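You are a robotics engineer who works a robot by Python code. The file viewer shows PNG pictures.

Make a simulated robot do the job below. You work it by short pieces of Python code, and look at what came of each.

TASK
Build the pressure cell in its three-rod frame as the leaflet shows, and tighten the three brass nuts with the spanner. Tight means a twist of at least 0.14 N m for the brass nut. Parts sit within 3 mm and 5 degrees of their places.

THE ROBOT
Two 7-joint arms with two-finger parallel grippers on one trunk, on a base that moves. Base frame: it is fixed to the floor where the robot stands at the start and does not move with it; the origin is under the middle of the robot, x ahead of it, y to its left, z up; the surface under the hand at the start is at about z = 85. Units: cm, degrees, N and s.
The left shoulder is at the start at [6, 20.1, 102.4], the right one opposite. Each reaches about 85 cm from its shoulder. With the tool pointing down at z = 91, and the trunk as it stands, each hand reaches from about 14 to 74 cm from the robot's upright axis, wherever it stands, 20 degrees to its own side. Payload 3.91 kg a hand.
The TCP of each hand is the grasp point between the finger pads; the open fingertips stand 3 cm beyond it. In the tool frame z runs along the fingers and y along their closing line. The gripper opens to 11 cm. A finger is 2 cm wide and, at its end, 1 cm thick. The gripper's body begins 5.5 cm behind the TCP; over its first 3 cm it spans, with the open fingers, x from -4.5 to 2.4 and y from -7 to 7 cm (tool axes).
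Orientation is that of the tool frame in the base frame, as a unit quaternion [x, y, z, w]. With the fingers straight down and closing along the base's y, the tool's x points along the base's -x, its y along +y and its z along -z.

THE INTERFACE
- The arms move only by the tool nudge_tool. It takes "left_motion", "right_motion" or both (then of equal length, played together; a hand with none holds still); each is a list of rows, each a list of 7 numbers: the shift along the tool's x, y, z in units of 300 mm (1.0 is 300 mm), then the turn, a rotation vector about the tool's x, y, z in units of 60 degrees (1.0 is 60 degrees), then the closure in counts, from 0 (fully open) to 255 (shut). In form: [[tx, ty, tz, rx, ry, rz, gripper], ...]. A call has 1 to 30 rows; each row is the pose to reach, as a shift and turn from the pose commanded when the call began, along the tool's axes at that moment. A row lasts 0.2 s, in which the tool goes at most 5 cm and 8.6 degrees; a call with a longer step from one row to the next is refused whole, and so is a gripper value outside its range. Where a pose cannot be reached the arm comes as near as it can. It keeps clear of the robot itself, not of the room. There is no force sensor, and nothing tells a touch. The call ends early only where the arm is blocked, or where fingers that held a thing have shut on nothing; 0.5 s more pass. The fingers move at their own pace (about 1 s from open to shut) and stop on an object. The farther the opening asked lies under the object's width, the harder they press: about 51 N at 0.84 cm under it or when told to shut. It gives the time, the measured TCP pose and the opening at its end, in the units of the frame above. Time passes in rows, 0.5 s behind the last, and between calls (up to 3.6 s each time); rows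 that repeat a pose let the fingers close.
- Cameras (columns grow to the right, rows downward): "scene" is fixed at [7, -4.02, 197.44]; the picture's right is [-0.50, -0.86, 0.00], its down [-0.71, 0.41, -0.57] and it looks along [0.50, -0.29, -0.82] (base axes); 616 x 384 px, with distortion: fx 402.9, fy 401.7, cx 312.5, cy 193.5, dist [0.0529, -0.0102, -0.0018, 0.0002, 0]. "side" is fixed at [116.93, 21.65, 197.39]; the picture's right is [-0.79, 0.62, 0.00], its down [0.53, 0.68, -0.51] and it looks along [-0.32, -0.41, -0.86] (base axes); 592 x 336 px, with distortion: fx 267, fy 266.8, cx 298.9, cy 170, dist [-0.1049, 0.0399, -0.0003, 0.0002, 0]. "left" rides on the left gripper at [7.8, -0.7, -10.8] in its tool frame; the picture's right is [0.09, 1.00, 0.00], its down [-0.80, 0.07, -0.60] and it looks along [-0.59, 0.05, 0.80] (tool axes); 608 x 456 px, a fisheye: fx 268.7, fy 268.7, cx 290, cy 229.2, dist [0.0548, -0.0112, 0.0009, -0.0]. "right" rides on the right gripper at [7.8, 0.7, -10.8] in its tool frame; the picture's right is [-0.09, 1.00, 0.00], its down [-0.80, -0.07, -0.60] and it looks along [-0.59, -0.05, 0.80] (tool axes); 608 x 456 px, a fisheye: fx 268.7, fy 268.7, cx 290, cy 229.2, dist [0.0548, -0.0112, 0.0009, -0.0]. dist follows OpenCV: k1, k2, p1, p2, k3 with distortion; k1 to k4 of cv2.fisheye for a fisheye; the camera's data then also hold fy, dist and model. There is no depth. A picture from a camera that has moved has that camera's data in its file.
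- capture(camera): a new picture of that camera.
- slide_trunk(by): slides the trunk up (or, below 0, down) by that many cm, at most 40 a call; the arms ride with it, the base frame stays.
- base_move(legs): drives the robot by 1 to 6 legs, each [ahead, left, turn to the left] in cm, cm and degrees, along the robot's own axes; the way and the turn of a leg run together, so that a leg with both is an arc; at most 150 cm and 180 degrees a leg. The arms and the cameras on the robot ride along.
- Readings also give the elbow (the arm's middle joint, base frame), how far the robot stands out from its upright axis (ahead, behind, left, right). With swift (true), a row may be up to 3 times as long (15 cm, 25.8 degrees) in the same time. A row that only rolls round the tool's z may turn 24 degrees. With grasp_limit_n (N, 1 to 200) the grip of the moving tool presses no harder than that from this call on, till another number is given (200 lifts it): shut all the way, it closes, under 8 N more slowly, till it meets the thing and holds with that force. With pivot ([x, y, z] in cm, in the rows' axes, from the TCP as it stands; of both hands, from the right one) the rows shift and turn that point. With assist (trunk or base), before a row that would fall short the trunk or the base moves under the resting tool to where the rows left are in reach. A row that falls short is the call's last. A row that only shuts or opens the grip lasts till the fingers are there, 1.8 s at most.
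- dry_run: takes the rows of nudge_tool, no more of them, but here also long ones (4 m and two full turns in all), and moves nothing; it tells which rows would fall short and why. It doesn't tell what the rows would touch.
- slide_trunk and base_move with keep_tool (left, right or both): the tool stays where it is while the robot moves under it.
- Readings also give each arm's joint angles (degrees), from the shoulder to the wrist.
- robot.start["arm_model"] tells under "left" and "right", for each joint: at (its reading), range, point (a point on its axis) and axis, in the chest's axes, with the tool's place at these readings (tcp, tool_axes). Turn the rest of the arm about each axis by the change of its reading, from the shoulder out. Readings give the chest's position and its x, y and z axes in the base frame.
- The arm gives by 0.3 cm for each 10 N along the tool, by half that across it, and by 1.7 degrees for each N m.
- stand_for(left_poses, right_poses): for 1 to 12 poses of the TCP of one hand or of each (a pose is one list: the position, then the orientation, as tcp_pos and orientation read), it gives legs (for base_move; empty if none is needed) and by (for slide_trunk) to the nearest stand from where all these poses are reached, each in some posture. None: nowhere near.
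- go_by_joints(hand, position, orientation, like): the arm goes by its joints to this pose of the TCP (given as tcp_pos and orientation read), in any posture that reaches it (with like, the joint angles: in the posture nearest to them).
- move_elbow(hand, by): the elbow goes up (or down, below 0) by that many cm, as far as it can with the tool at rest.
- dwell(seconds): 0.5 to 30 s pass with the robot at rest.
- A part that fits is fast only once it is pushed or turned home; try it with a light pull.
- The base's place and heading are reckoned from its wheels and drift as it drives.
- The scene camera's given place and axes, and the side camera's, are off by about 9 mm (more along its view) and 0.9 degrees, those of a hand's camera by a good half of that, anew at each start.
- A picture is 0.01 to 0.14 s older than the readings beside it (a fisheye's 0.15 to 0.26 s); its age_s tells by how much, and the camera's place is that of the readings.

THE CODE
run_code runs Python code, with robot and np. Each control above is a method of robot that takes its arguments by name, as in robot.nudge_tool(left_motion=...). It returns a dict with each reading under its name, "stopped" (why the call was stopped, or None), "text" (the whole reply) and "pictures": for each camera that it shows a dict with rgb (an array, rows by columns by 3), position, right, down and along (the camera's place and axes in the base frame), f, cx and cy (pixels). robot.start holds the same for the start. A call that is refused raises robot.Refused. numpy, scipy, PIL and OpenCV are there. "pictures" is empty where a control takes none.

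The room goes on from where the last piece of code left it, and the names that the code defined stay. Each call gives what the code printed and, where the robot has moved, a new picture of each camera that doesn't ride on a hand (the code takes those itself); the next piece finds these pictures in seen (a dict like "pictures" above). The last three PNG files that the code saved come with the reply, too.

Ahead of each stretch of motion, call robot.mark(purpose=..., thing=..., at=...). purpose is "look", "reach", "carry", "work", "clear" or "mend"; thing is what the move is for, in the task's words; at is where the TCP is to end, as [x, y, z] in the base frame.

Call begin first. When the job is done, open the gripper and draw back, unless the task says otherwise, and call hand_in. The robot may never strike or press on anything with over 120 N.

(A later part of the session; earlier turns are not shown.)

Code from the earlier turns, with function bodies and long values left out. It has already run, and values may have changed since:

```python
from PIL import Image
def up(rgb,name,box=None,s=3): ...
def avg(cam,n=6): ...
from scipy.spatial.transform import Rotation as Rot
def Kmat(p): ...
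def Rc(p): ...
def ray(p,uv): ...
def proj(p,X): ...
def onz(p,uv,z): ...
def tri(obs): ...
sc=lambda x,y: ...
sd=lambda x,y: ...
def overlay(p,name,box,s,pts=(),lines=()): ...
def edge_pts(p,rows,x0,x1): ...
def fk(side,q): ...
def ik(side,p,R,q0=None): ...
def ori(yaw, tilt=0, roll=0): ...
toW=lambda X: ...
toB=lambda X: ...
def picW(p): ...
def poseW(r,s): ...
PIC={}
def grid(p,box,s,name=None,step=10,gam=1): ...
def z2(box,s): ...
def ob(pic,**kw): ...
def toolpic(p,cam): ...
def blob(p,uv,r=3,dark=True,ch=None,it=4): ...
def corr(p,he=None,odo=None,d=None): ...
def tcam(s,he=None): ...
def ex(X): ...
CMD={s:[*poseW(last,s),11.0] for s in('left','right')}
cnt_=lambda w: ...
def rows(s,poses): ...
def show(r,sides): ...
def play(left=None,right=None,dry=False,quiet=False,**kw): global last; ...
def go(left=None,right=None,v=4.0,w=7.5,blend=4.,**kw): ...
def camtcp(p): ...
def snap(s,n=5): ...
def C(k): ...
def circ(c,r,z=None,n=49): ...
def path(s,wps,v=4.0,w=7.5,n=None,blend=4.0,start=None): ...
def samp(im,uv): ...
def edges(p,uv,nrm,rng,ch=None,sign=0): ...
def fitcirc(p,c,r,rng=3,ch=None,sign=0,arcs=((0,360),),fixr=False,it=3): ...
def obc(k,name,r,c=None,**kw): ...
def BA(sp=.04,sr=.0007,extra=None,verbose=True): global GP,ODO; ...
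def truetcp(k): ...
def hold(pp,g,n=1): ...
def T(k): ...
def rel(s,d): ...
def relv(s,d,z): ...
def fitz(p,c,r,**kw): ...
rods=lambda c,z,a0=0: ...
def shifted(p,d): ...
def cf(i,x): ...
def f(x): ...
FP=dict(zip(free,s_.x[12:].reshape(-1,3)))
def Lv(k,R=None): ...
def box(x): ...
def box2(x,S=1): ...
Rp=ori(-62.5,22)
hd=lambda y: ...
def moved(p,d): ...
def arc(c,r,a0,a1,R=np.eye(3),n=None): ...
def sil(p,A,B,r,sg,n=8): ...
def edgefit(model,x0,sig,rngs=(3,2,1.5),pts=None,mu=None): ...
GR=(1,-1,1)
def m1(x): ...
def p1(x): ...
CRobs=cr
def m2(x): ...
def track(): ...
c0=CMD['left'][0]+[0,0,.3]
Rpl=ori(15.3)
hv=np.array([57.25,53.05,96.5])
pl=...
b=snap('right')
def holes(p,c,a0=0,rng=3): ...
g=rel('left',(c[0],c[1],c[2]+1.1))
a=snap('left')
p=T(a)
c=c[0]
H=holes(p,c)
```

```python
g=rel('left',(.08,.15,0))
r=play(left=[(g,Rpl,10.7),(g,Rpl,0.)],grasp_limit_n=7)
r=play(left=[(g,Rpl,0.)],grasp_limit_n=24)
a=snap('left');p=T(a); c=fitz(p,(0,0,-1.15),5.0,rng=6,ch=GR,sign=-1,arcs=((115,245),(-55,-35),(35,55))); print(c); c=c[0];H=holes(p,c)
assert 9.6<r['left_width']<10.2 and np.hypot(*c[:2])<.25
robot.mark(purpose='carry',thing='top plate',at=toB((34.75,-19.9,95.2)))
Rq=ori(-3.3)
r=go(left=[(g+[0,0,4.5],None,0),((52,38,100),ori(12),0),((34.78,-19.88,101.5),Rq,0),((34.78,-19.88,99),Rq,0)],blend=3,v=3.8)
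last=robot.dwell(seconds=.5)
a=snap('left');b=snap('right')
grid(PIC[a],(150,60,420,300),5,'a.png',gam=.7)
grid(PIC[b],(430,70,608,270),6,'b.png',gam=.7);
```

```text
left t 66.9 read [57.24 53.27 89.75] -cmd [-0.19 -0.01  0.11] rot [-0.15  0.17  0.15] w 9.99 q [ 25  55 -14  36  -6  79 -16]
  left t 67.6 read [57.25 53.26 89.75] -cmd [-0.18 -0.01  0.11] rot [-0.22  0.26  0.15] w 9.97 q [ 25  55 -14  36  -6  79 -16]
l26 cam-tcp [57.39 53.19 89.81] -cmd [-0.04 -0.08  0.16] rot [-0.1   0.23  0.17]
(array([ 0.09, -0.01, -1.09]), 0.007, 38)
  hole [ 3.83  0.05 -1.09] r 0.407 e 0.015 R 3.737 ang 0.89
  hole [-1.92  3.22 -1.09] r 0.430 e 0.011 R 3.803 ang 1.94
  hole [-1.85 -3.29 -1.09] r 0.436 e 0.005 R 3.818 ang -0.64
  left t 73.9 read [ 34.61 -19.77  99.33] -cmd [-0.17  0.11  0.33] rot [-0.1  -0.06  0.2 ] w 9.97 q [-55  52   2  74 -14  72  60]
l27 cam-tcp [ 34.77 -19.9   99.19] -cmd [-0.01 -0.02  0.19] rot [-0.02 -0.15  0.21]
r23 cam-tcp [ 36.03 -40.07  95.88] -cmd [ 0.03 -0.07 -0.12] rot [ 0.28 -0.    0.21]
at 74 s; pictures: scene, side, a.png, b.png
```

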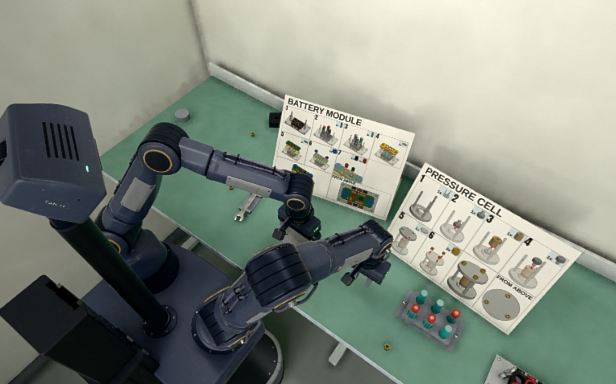

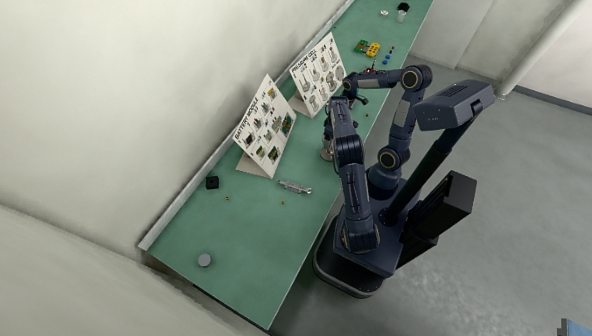

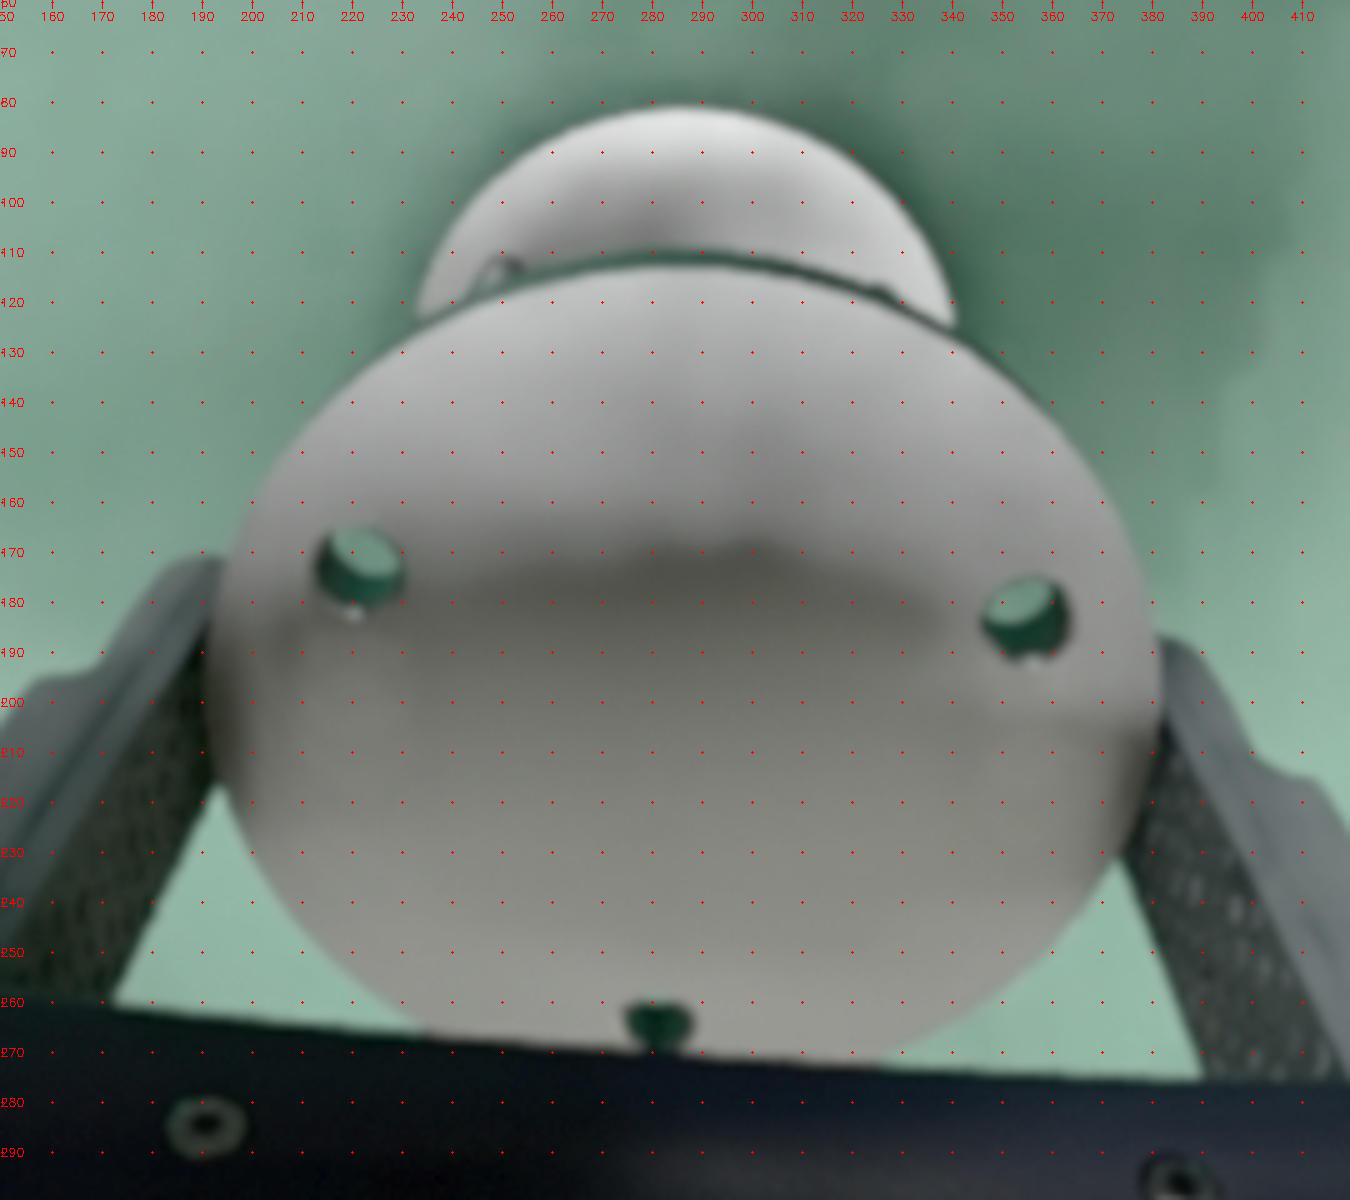

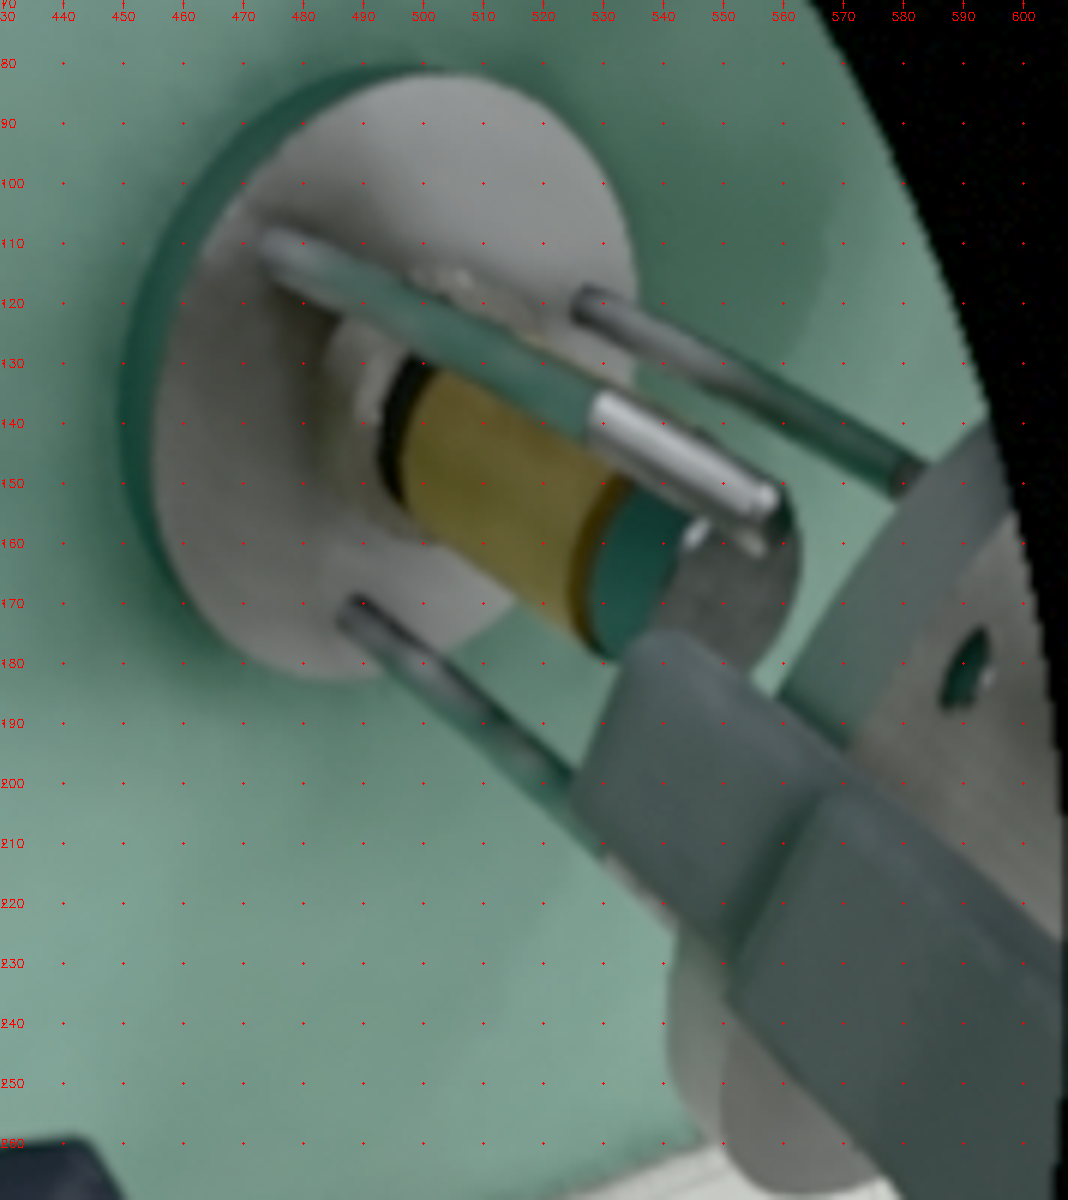

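```python
def platefit(a,b,x0=None,rngs=(4,3,2,1.5)):
    pL=Lv(a,Rot.from_rotvec([-.06,-.05,.2],degrees=True).as_matrix()@PIC[a]['cmd'][1]); t0=PIC[a]['cmd'][0]+[-.1,0,.25]-[34.68,-19.92,85.85]; pL=shifted(pL,t0)
    pR=dict(CRobs); pR['rgb']=PIC[b]['rgb']; O=np.zeros(3); Rd=rods((0,0),0,-2.6); Z=np.array([0,0,1.])
    def m(x):
        l=moved(pL,x[:6]); r_=moved(pR,x[6:12]); c=t0+x[:3]+x[12:15]; R=Rot.from_rotvec(x[15:18],degrees=True).as_matrix(); cb=c-R[:,2]*x[18]; Hs=[c+R@h for h in rods((0,0),0,0)]
        return [(l,arc(O,5.02,118,238),GR),(r_,arc(O,5.01,125,355),GR)]+[(r_,sil(r_,Rd[i]+Z*2.5,Rd[i]+Z*5,.39,sg,6),None) for i in(0,1) for sg in(1,-1)]+\
          [(l,arc(c,5,112,245,R),GR),(l,arc(c,5,35,62,R),GR),(l,arc(c,5,-68,-42,R),GR),(l,arc(cb,5,160,195,R),None),(r_,arc(c,5,205,255,R),GR),(r_,arc(cb,5,200,225,R),None),(r_,arc(c,5,292,325,R),None),(r_,arc(cb,5,295,325,R),GR)]+\
          [(l,arc(Hs[i],x[19],0,360,R,24),None) for i in(1,2)]+[(l,arc(Hs[0],x[19],70,290,R,12),None),(r_,arc(Hs[2],x[19],0,360,R,16),None)]
    mu=np.r_[[0]*12,.08,0,-1.1,0,0,-2.6,1.0,.44]
    x,sd_,err=edgefit(m,mu if x0 is None else x0,[.4]*3+[.002]*3+[.1]*3+[.001]*3+[.1,.03,.1,.5,2,2,.1,.1],rngs=rngs,mu=mu)
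    print('plate centre',t0+x[:3]+x[12:15],'rot',x[15:18],'th,r',x[18:],'in hand',x[12:15],'\n sd',sd_[:3],sd_[12:],'\n right cam',x[6:9],err)
    M=m(x); Image.fromarray(np.hstack([overlay(M[0][0],None,(180,60,400,280),4,[],[X for p,X,_ in M if p['side']=='left']),overlay(M[1][0],None,(438,60,608,280),4,[],[X for p,X,_ in M if p['side']=='right'])])).save('a.png'); return x
xp=platefit(a,b)
```

```text
plate centre [ 0.19  0.14 12.19] rot [ 0.19 -1.04 -2.34] th,r [0.98 0.43] in hand [ 0.11 -0.   -1.16] 
 sd [0.03 0.04 0.05] [0.02 0.02 0.03 0.36 0.3  0.22 0.03 0.01] 
 right cam [ 0.01 -0.03  0.02] [0.03, -0.03, -0.12, 0.12, -0.33, 0.01, 0.01, 0.77, -0.06, -0.29, -0.33, 0.04, 0.13, 0.05, 0.29, 0.06, -0.0, -0.23]
at 74 s; pictures: a.png
```

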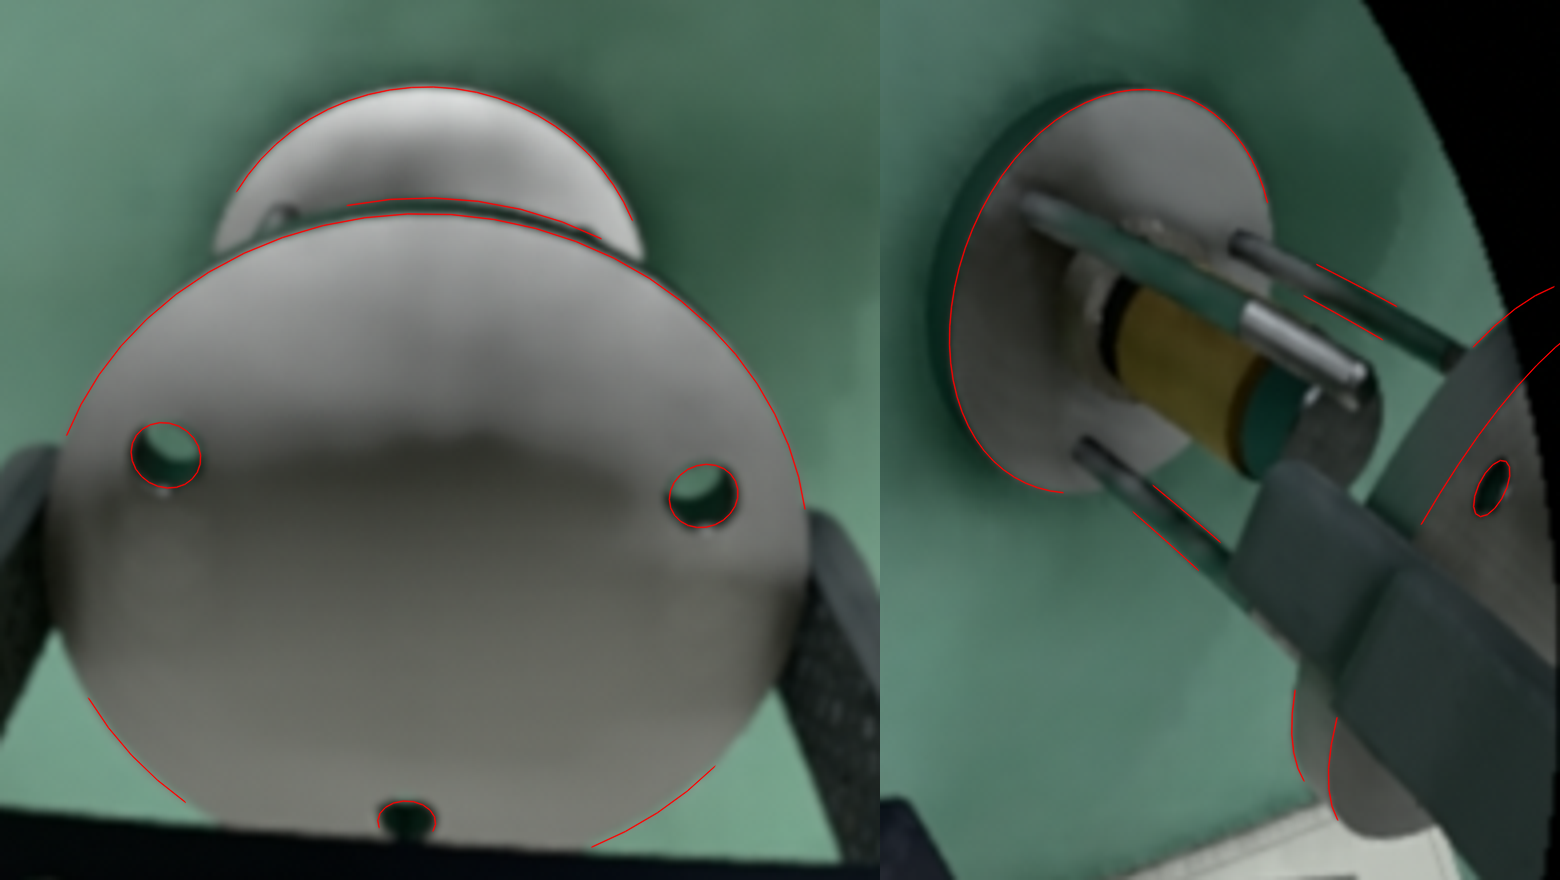

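```python
Rq=ori(-3.55,-.5)
r=go(left=[(CMD['left'][0]+[-.18,-.14,-1.4],Rq,0)],v=.6)
a=snap('left');b=snap('right'); xp=platefit(a,b,xp)
```

```text
left t 75.8 read [ 34.45 -20.03  97.66] -cmd [-0.15 -0.01  0.06] rot [-0.07  0.01  0.03] w 9.97 q [-55  53   3  75 -14  70  60]
l28 cam-tcp [ 34.44 -19.95  97.71] -cmd [-0.16  0.07  0.11] rot [-0.04  0.07 -0.1 ]
r24 cam-tcp [ 36.03 -40.09  95.87] -cmd [ 0.03 -0.09 -0.13] rot [ 0.28 -0.    0.21]
plate centre [-0.1  -0.06 10.67] rot [ 0.11 -0.39 -2.75] th,r [0.96 0.43] in hand [ 0.11 -0.01 -1.17] 
 sd [0.03 0.04 0.05] [0.02 0.02 0.02 0.27 0.24 0.18 0.03 0.01] 
 right cam [ 0.   -0.03  0.04] [0.03, 0.04, -0.16, 0.0, -0.39, 0.1, 0.03, -0.07, 0.1, -0.18, -0.54, 0.01, -0.23, 0.08, 0.44, -0.03, -0.21, -0.41]
at 76 s; pictures: scene, side, a.png
```

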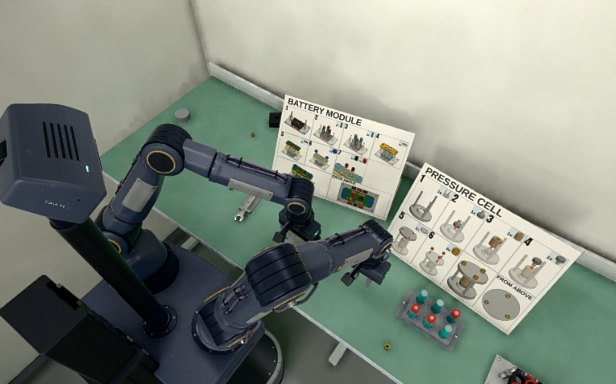

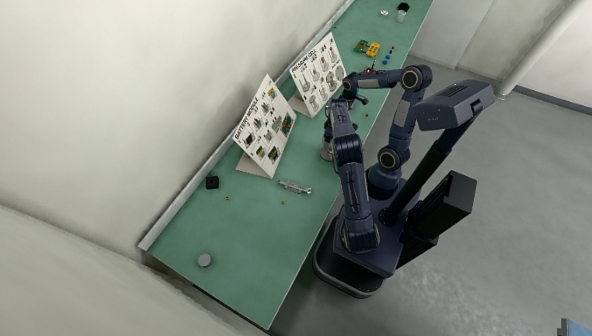

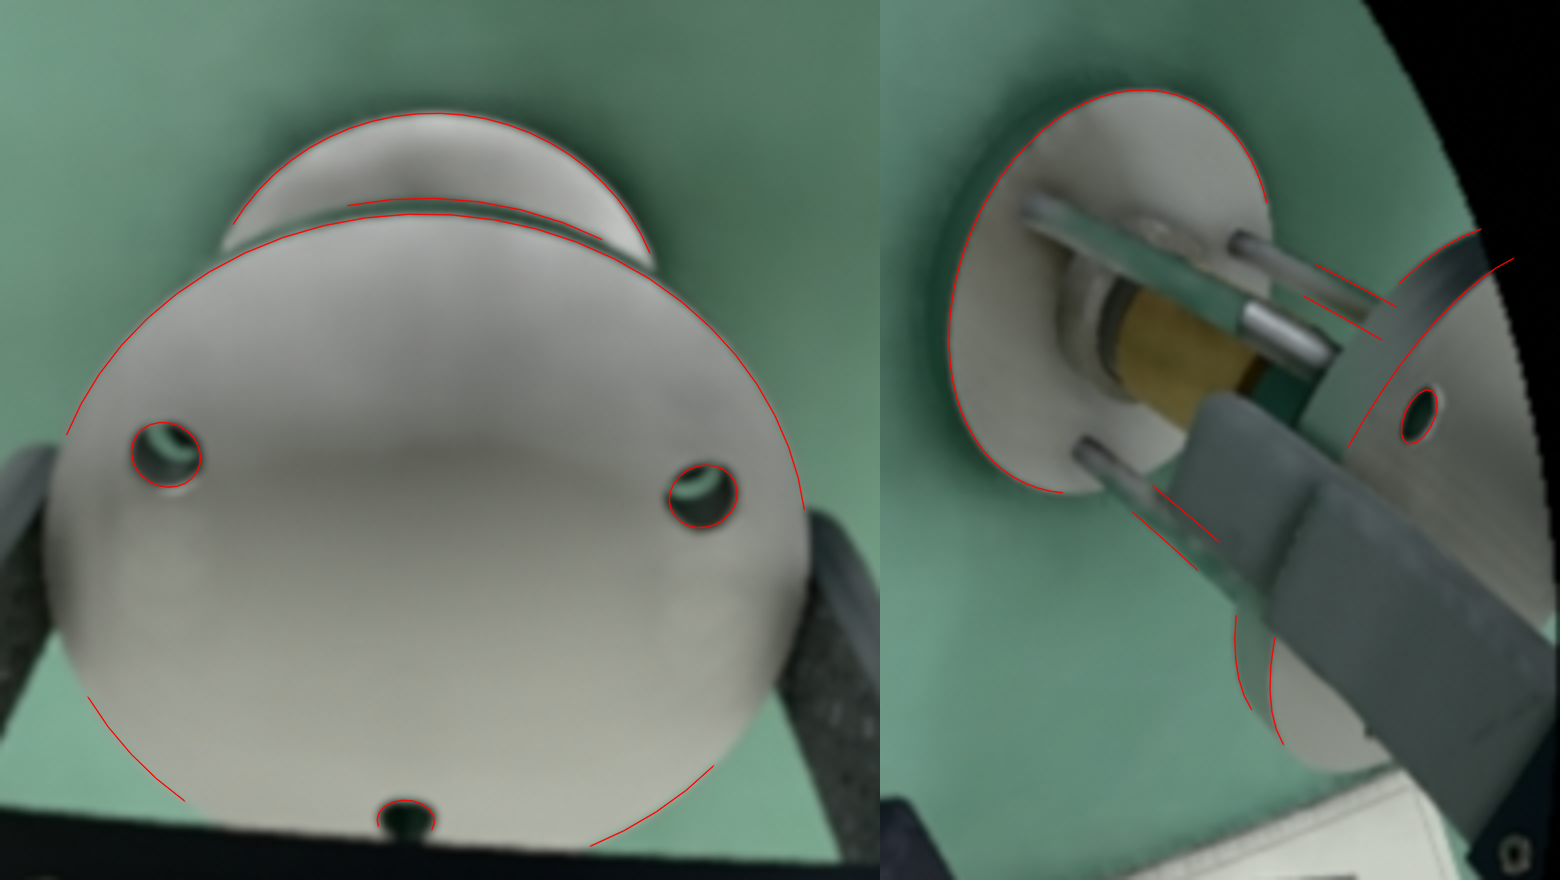

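```python
g=CMD['left'][0]+[.07,.03,0]
r=play(left=[(g-[0,0,d_],Rq,0.) for d_ in(.08,.3,.6,.9,1.1,1.15)])
a=snap('left');b=snap('right'); xp=platefit(a,b,xp)
```

```text
left t 77.3 read [ 34.68 -19.86  96.42] -cmd [ 0.01  0.13 -0.03] rot [0.02 0.07 0.03] w 9.97 q [-54  54   2  76 -14  68  60]
l29 cam-tcp [ 34.7  -19.83  96.59] -cmd [0.03 0.16 0.14] rot [-0.05 -0.03  0.16]
r25 cam-tcp [ 36.02 -40.08  95.88] -cmd [ 0.02 -0.08 -0.12] rot [ 0.28 -0.01  0.21]
plate centre [ 0.05 -0.02  9.51] rot [-0.13 -1.19 -1.57] th,r [0.98 0.36] in hand [ 0.1  -0.   -1.18] 
 sd [0.03 0.04 0.05] [0.02 0.02 0.02 0.29 0.27 0.2  0.03 0.01] 
 right cam [ 0.01 -0.01  0.02] [0.04, 0.0, -0.22, 0.12, 0.39, -0.66, -0.01, -0.07, 0.13, -0.23, -0.29, -0.1, 0.1, 0.06, 0.04, -0.1, -0.02, -0.23]
at 77 s; pictures: scene, side, a.png
```

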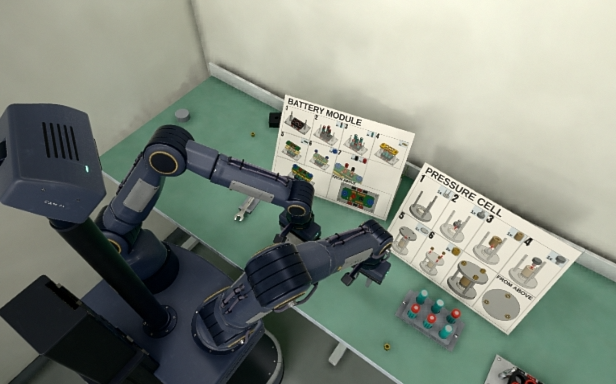

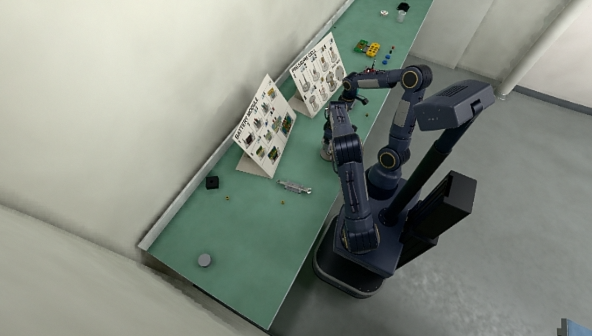

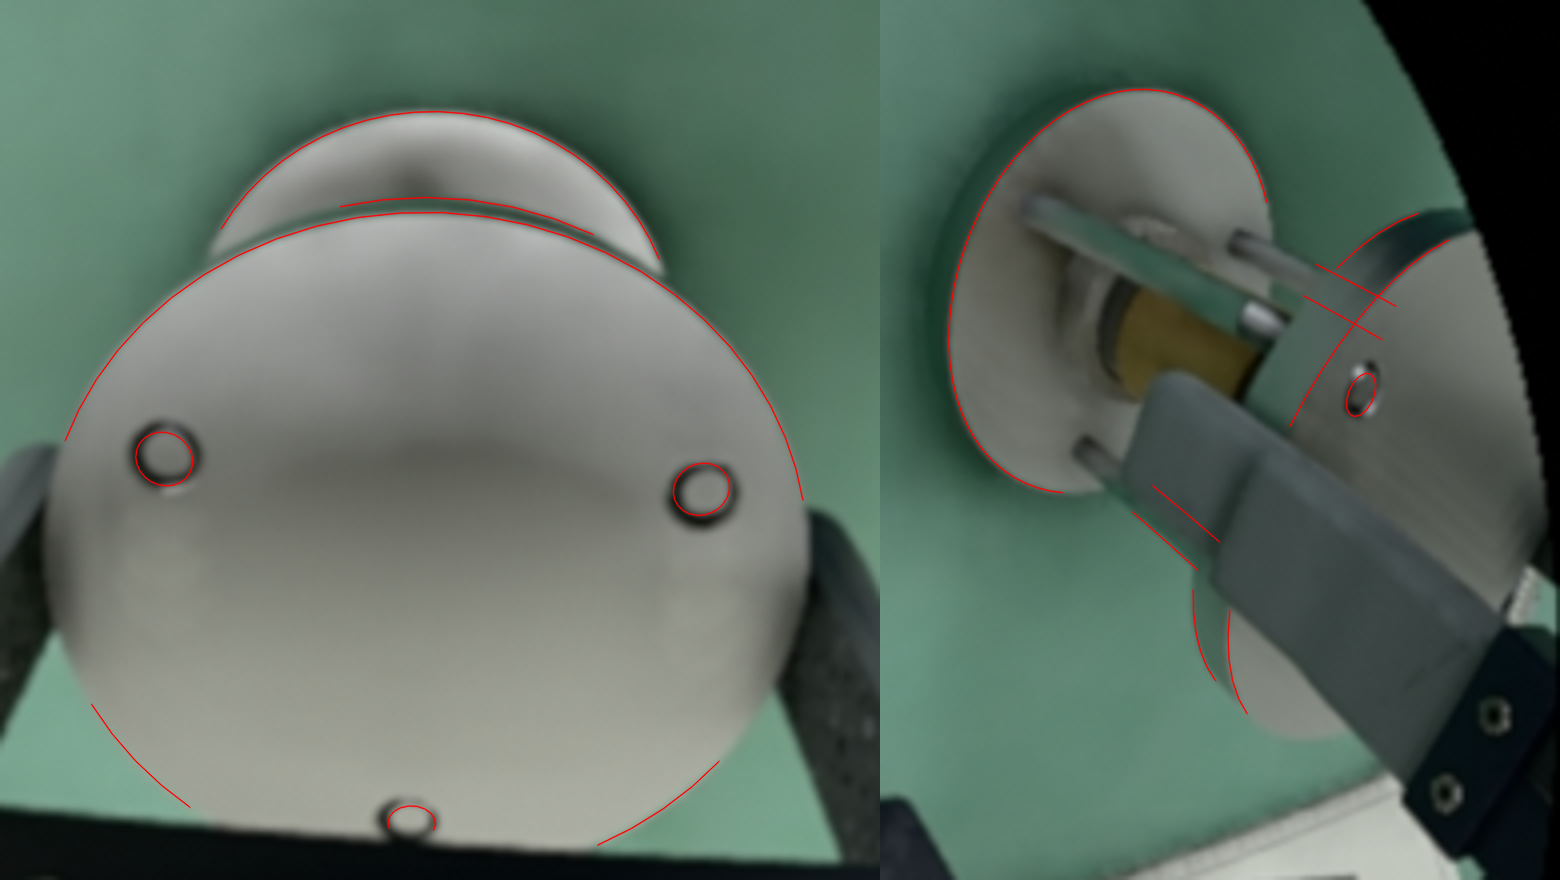

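```python
r=go(left=[(CMD['left'][0]+[-.02,0,-1.7],None,0)],v=.6)
a=snap('left');b=snap('right'); xp[15:]=[0,-.4,-2.6,.98,.43]; xp=platefit(a,b,xp,rngs=(6,4,3,2,1.5))
```

```text
left t 78.6 read [ 34.51 -20.06  95.42] -cmd [-0.14 -0.07  0.67] rot [-0.05 -0.24  0.29] w 9.97 q [-54  54   2  77 -14  66  60]
l30 cam-tcp [ 34.49 -19.87  95.42] -cmd [-0.16  0.12  0.67] rot [-0.13 -0.16  0.2 ]
r26 cam-tcp [ 36.01 -40.04  95.87] -cmd [ 0.01 -0.04 -0.13] rot [ 0.26 -0.01  0.21]
plate centre [ 0.   -0.05  8.35] rot [-0.1  -0.44 -2.14] th,r [0.97 0.47] in hand [ 0.14 -0.01 -1.07] 
 sd [0.05 0.04 0.05] [0.03 0.02 0.03 0.28 0.29 0.22 0.03 0.01] 
 right cam [-0.03  0.02  0.03] [0.03, 0.0, 0.98, -0.7, -0.01, 0.35, -0.01, 0.08, -0.0, -0.28, 0.03, 0.08, -0.05, -0.12, 0.15, -0.15, 0.17, -0.86]
at 79 s; pictures: scene, side, a.png
```

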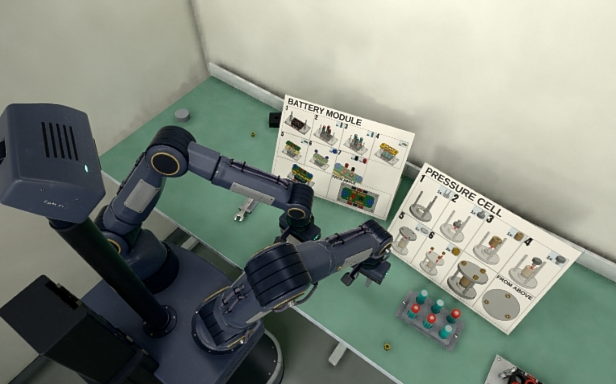

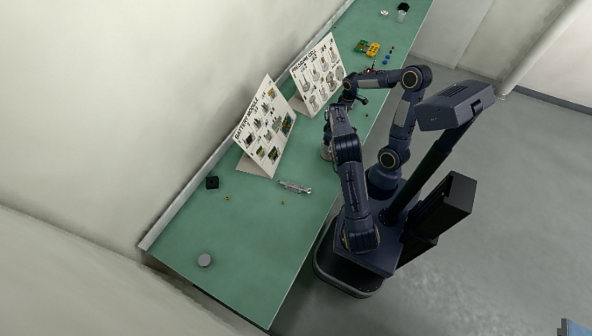

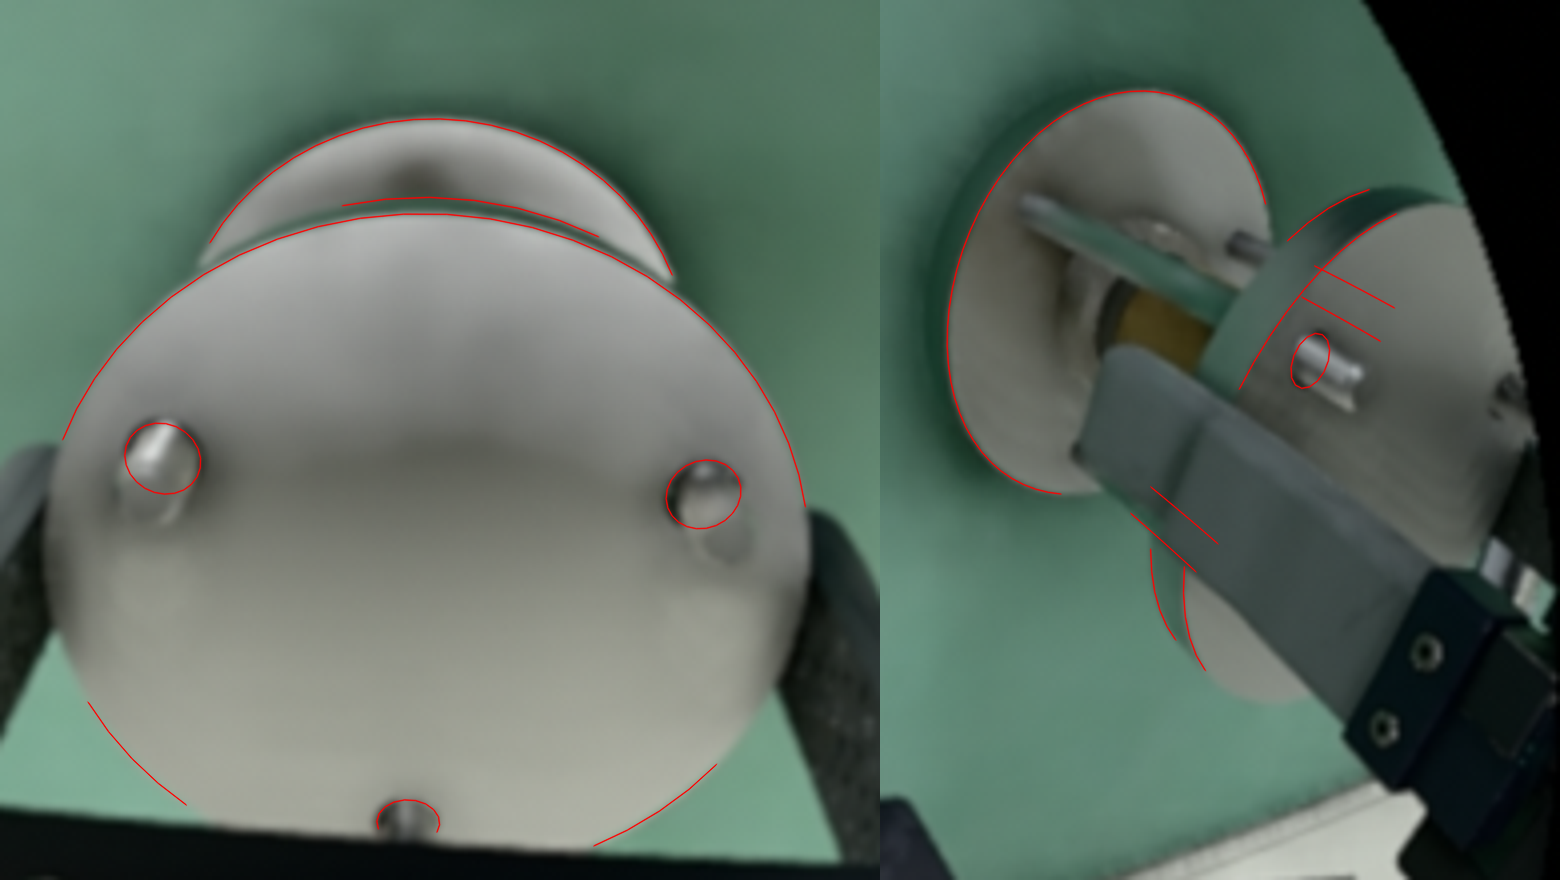

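```python
c0=CMD['left'][0]+[0,0,.55]
pl=[(c0,Rq,0.),(c0,Rq,11.)]
robot.mark(purpose='clear',thing='top plate',at=toB((c0[0],c0[1],101)))
play(left=pl)
pl=path('left',[((c0[0],c0[1],100.8),None,11),((41,10,100),ori(0),4),((42.4,15.06,93),ori(0),3.2)],blend=2.)
pr=path('right',[((27,-54.0,93),ori(-30),3.2)],n=len(pl))
robot.mark(purpose='reach',thing='brass nut',at=toB((42.4,15.06,88.3)))
r=play(left=pl,right=pr,grasp_limit_n=5); last=robot.dwell(seconds=.5)
a=snap('left');b=snap('right')
Image.fromarray(np.hstack([grid(PIC[k],(255,140,315,200),14,gam=.7) for k in(a,b)])).save('a.png')
overlay(C(a),'b.png',(0,0,608,330),2.5); overlay(C(b),'c.png',(0,0,608,330),2);
```

```text
left t 79.3 read [ 34.5  -20.03  95.45] -cmd [-0.15 -0.04  0.15] rot [-0.11 -0.15  0.03] w 11.0 q [-54  54   2  77 -14  66  60]
  left t 82.7 read [42.23 15.17 93.16] -cmd [-0.17  0.11  0.16] rot [ 0.03  0.16 -0.31] w 6.96 q [-20  26  -9 108 -20  53  24]
  right t 82.7 read [ 26.94 -53.87  92.79] -cmd [-0.06  0.13 -0.21] rot [-0.04 -0.25 -0.37] w 3.11 q [ 36  10 -19 102 -10  52 -19]
l31 cam-tcp [42.27 15.12 93.17] -cmd [-0.13  0.06  0.17] rot [0.17 0.37 0.03]
r27 cam-tcp [ 27.07 -53.98  92.9 ] -cmd [ 0.07  0.02 -0.1 ] rot [ 0.   -0.22 -0.25]
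at 85 s; pictures: scene, side, a.png, b.png, c.png
```

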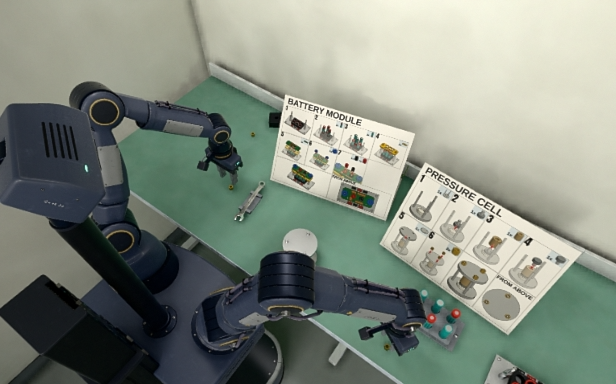

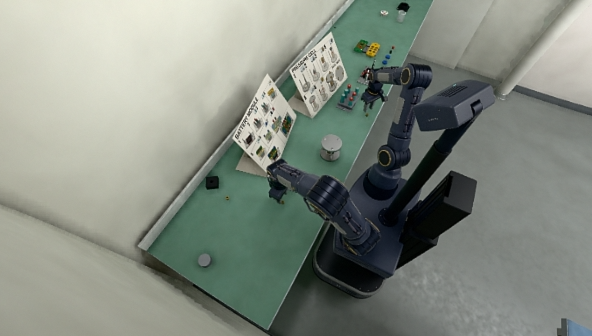

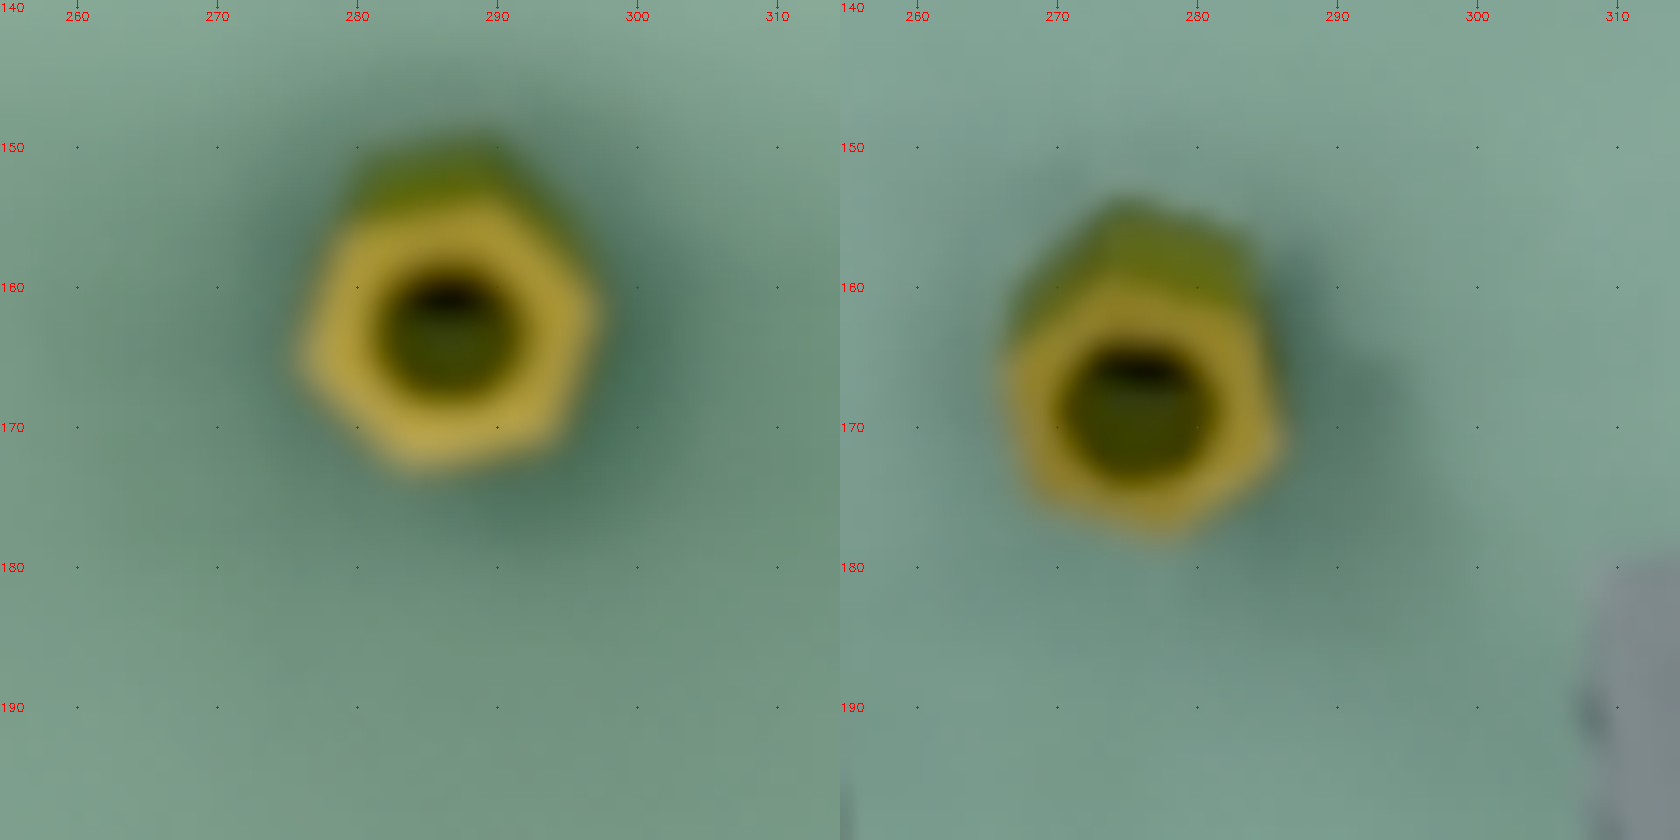

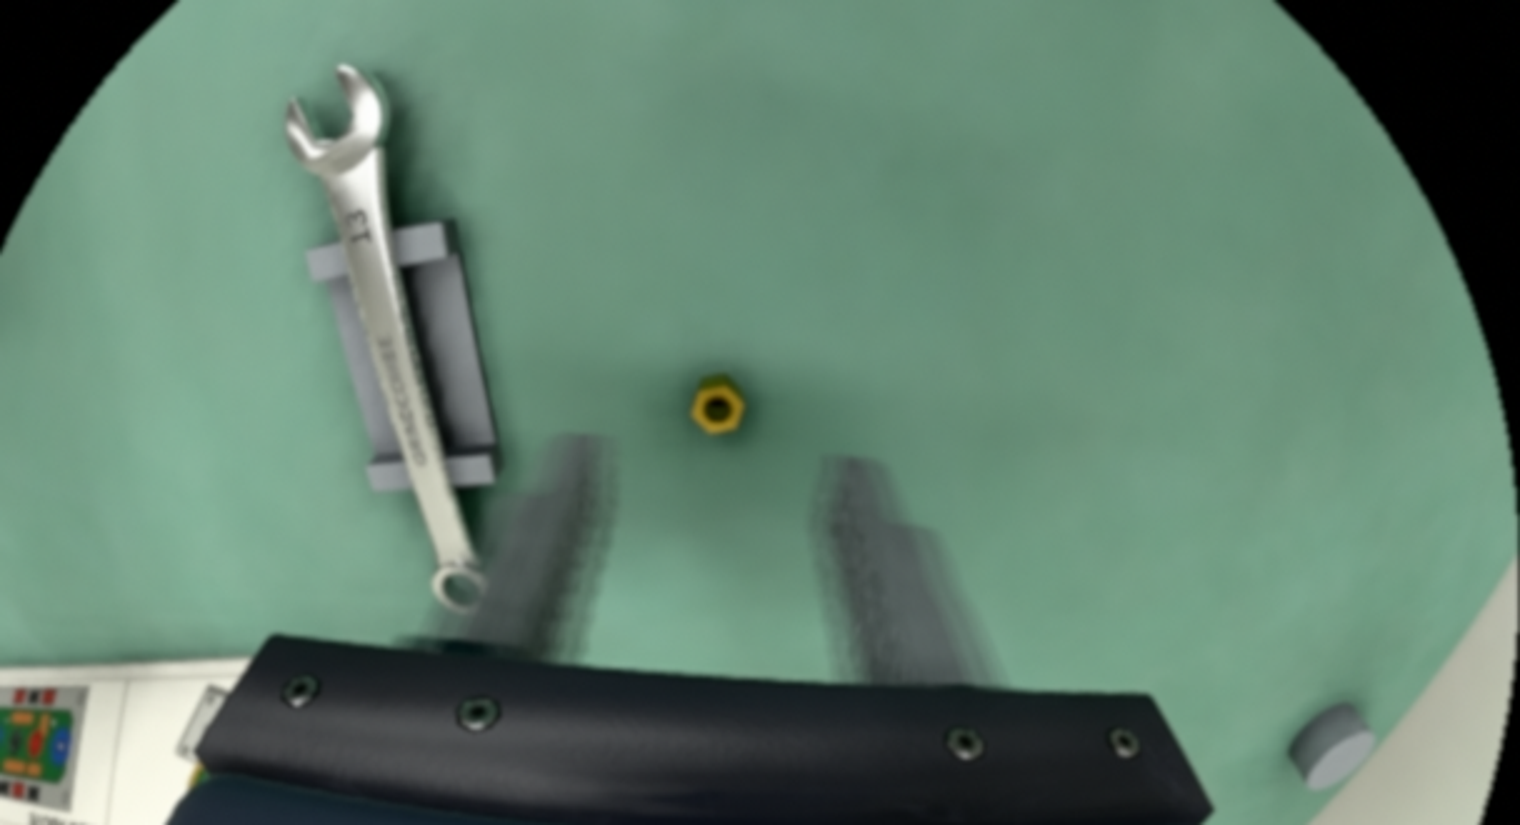

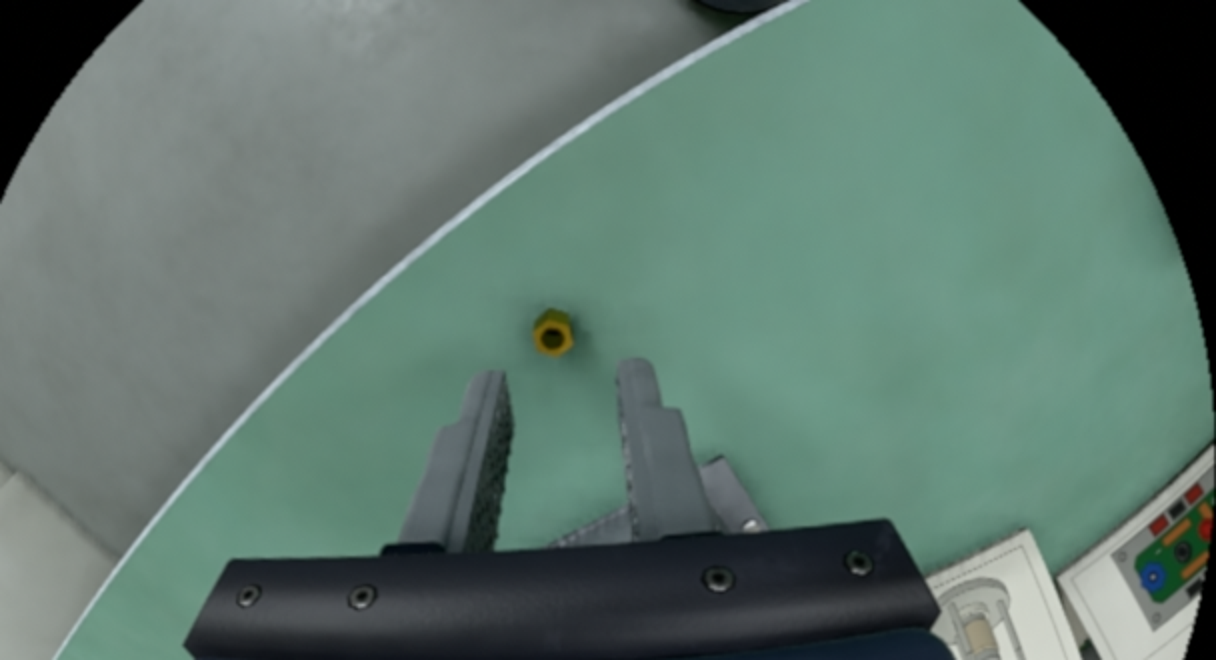

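```python
RB=(1,0,-1)
def hexv(c,ang,af=1.3,R=np.eye(3)):
    t=np.radians(ang+60*np.arange(7)); return np.array(c)+af/3**.5*np.c_[np.cos(t),np.sin(t),0*t]@R.T
def seg(A,B,n=6,m=.17): return np.linspace(A+(B-A)*m,B-(B-A)*m,n)
def hexfit(p,c,a0=None,sides=range(6),ch=(1,-.3,-.3),sz=.001,saf=.1,rngs=(2.5,2,1.5)):
    c,rb,_,_=fitcirc(p,c,.38,rng=3,ch=(1,0,0),sign=1); best=None
    for ang in ([0,20,40] if a0 is None else [a0]):
        def m(x):
            Vx=hexv(x[:3],x[3],x[4]); return [(p,seg(Vx[i],Vx[i+1]),ch) for i in sides]+[(p,arc(x[:3],x[5],0,360,n=20),(1,0,0))]
        x,sd_,err=edgefit(m,np.r_[c,ang,1.3,rb],[1,1,sz,60,saf,.1],rngs=rngs+(1.5,))
        im=p['rgb'].astype(np.float32)@np.array(ch,np.float32); Vi=hexv(x[:3],x[3],x[4]-.15);Vo=hexv(x[:3],x[3],x[4]+.15)
        sc=sum((samp(im,proj(p,seg(Vi[i],Vi[i+1],9,0))[None])-samp(im,proj(p,seg(Vo[i],Vo[i+1],9,0))[None])).mean() for i in sides)
        if best is None or sc>best[0]: best=(sc,x,sd_)
    return best[1],best[2]
ims=[];NX={}
for k,uv,z in((a,(286.5,163.3),86.1-93.16),(b,(275.7,168.8),86.1-92.85)):
    p=Lv(k,Rot.from_rotvec((.1,.27,-.1) if k==a else (0,-.23,-.3),degrees=True).as_matrix()@PIC[k]['cmd'][1]); x,sd_=hexfit(p,onz(p,uv,z)); print(k,x,sd_); NX[k]=x
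    ims.append(overlay(p,None,(255,140,315,200),12,[],[hexv(x[:3],x[3],x[4]),hexv(x[:3]-[0,0,1.3],x[3],x[4]),circ(x[:3],x[5])]))
Image.fromarray(np.hstack(ims)).save('a.png')
```

```text
l31 [-0.11 -0.02 -7.06 47.89  1.35  0.37] [0.01 0.01 0.   2.48 0.02 0.01]
r27 [-0.33 -0.31 -6.75 34.81  1.32  0.4 ] [0.01 0.01 0.   2.64 0.02 0.01]
at 85 s; pictures: a.png
```

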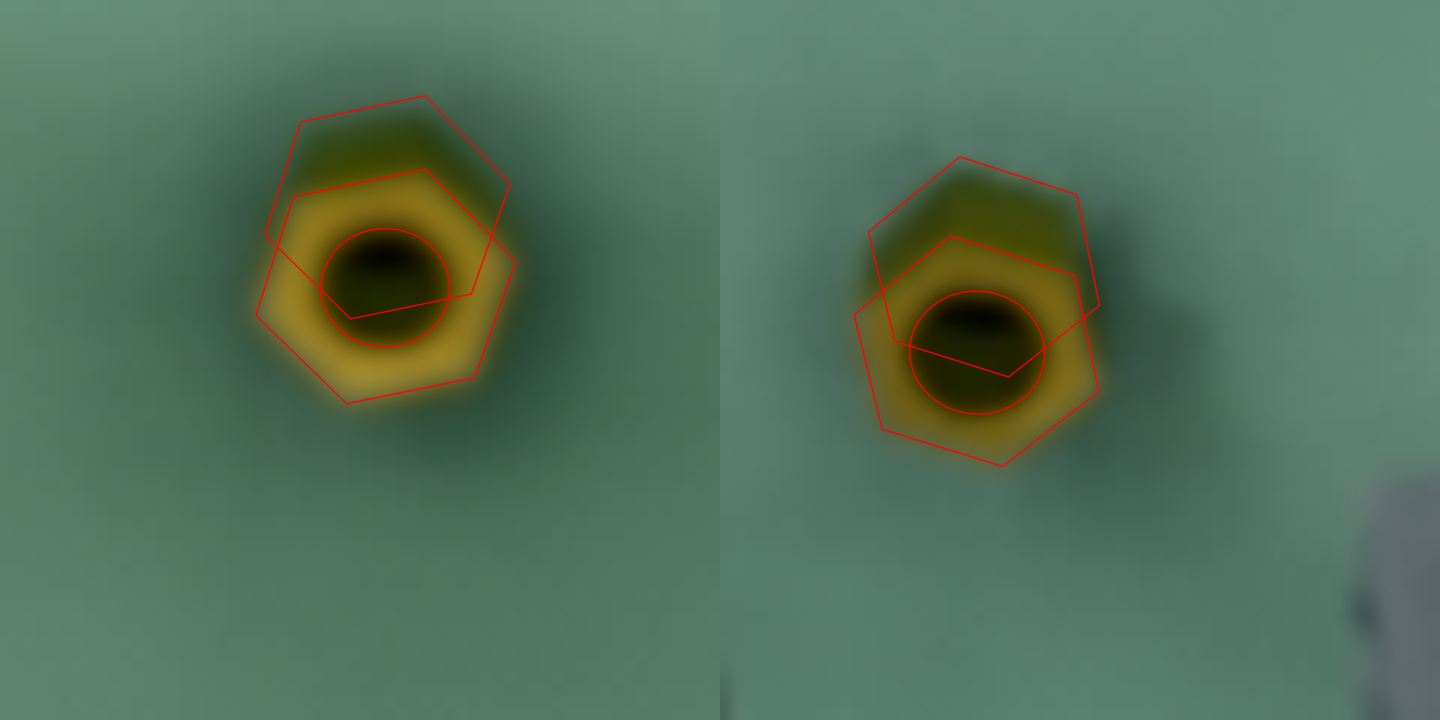

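```python
gl=CMD['left'][0]+[-.05,-.02,0]; gl[2]=87.85; gr=CMD['right'][0]+[-.27,-.34,0]; gr[2]=88.05
r=go(left=[(gl,ori(-12,.15),2.2)],right=[(gr,ori(-25,-.15),2.2)],v=1.6,grasp_limit_n=6)
a=snap('left');b=snap('right'); ims=[]
for k,s in((a,'left'),(b,'right')):
    p=T(k); z=85.95-(camtcp(PIC[k])[0][2]+PIC[k]['read'][0][2])/2; x,sd_=hexfit(p,(0,0,z),0); print(k,x,sd_); NX[k]=x
    ims.append(overlay(p,None,(240,160,325,240),10,[],[hexv(x[:3],x[3],x[4]),hexv(x[:3]-[0,0,1.2],x[3],x[4]),circ(x[:3],x[5])]))
Image.fromarray(np.hstack(ims)).save('a.png')
```

```text
left t 86.2 read [42.3  14.98 87.99] -cmd [-0.05 -0.06  0.14] rot [ 0.19  0.1  -0.02] w 2.2 q [-16  32  -8 110 -23  44  15]
  right t 86.2 read [ 26.74 -54.41  87.98] -cmd [ 0.01 -0.07 -0.07] rot [0.07 0.16 0.15] w 2.13 q [ 42  16 -16 103  -9  45 -26]
l32 cam-tcp [42.44 15.11 88.05] -cmd [0.09 0.07 0.2 ] rot [ 0.11  0.06 -0.03]
r28 cam-tcp [ 26.83 -54.46  88.19] -cmd [ 0.1  -0.12  0.14] rot [0.17 0.04 0.11]
l32 [-0.17 -0.02 -2.07 -0.29  1.36  0.39] [0.01 0.01 0.   2.   0.01 0.01]
r28 [ 0.01  0.12 -2.14  0.18  1.35  0.41] [0.01 0.01 0.   2.23 0.01 0.01]
at 86 s; pictures: scene, side, a.png
```

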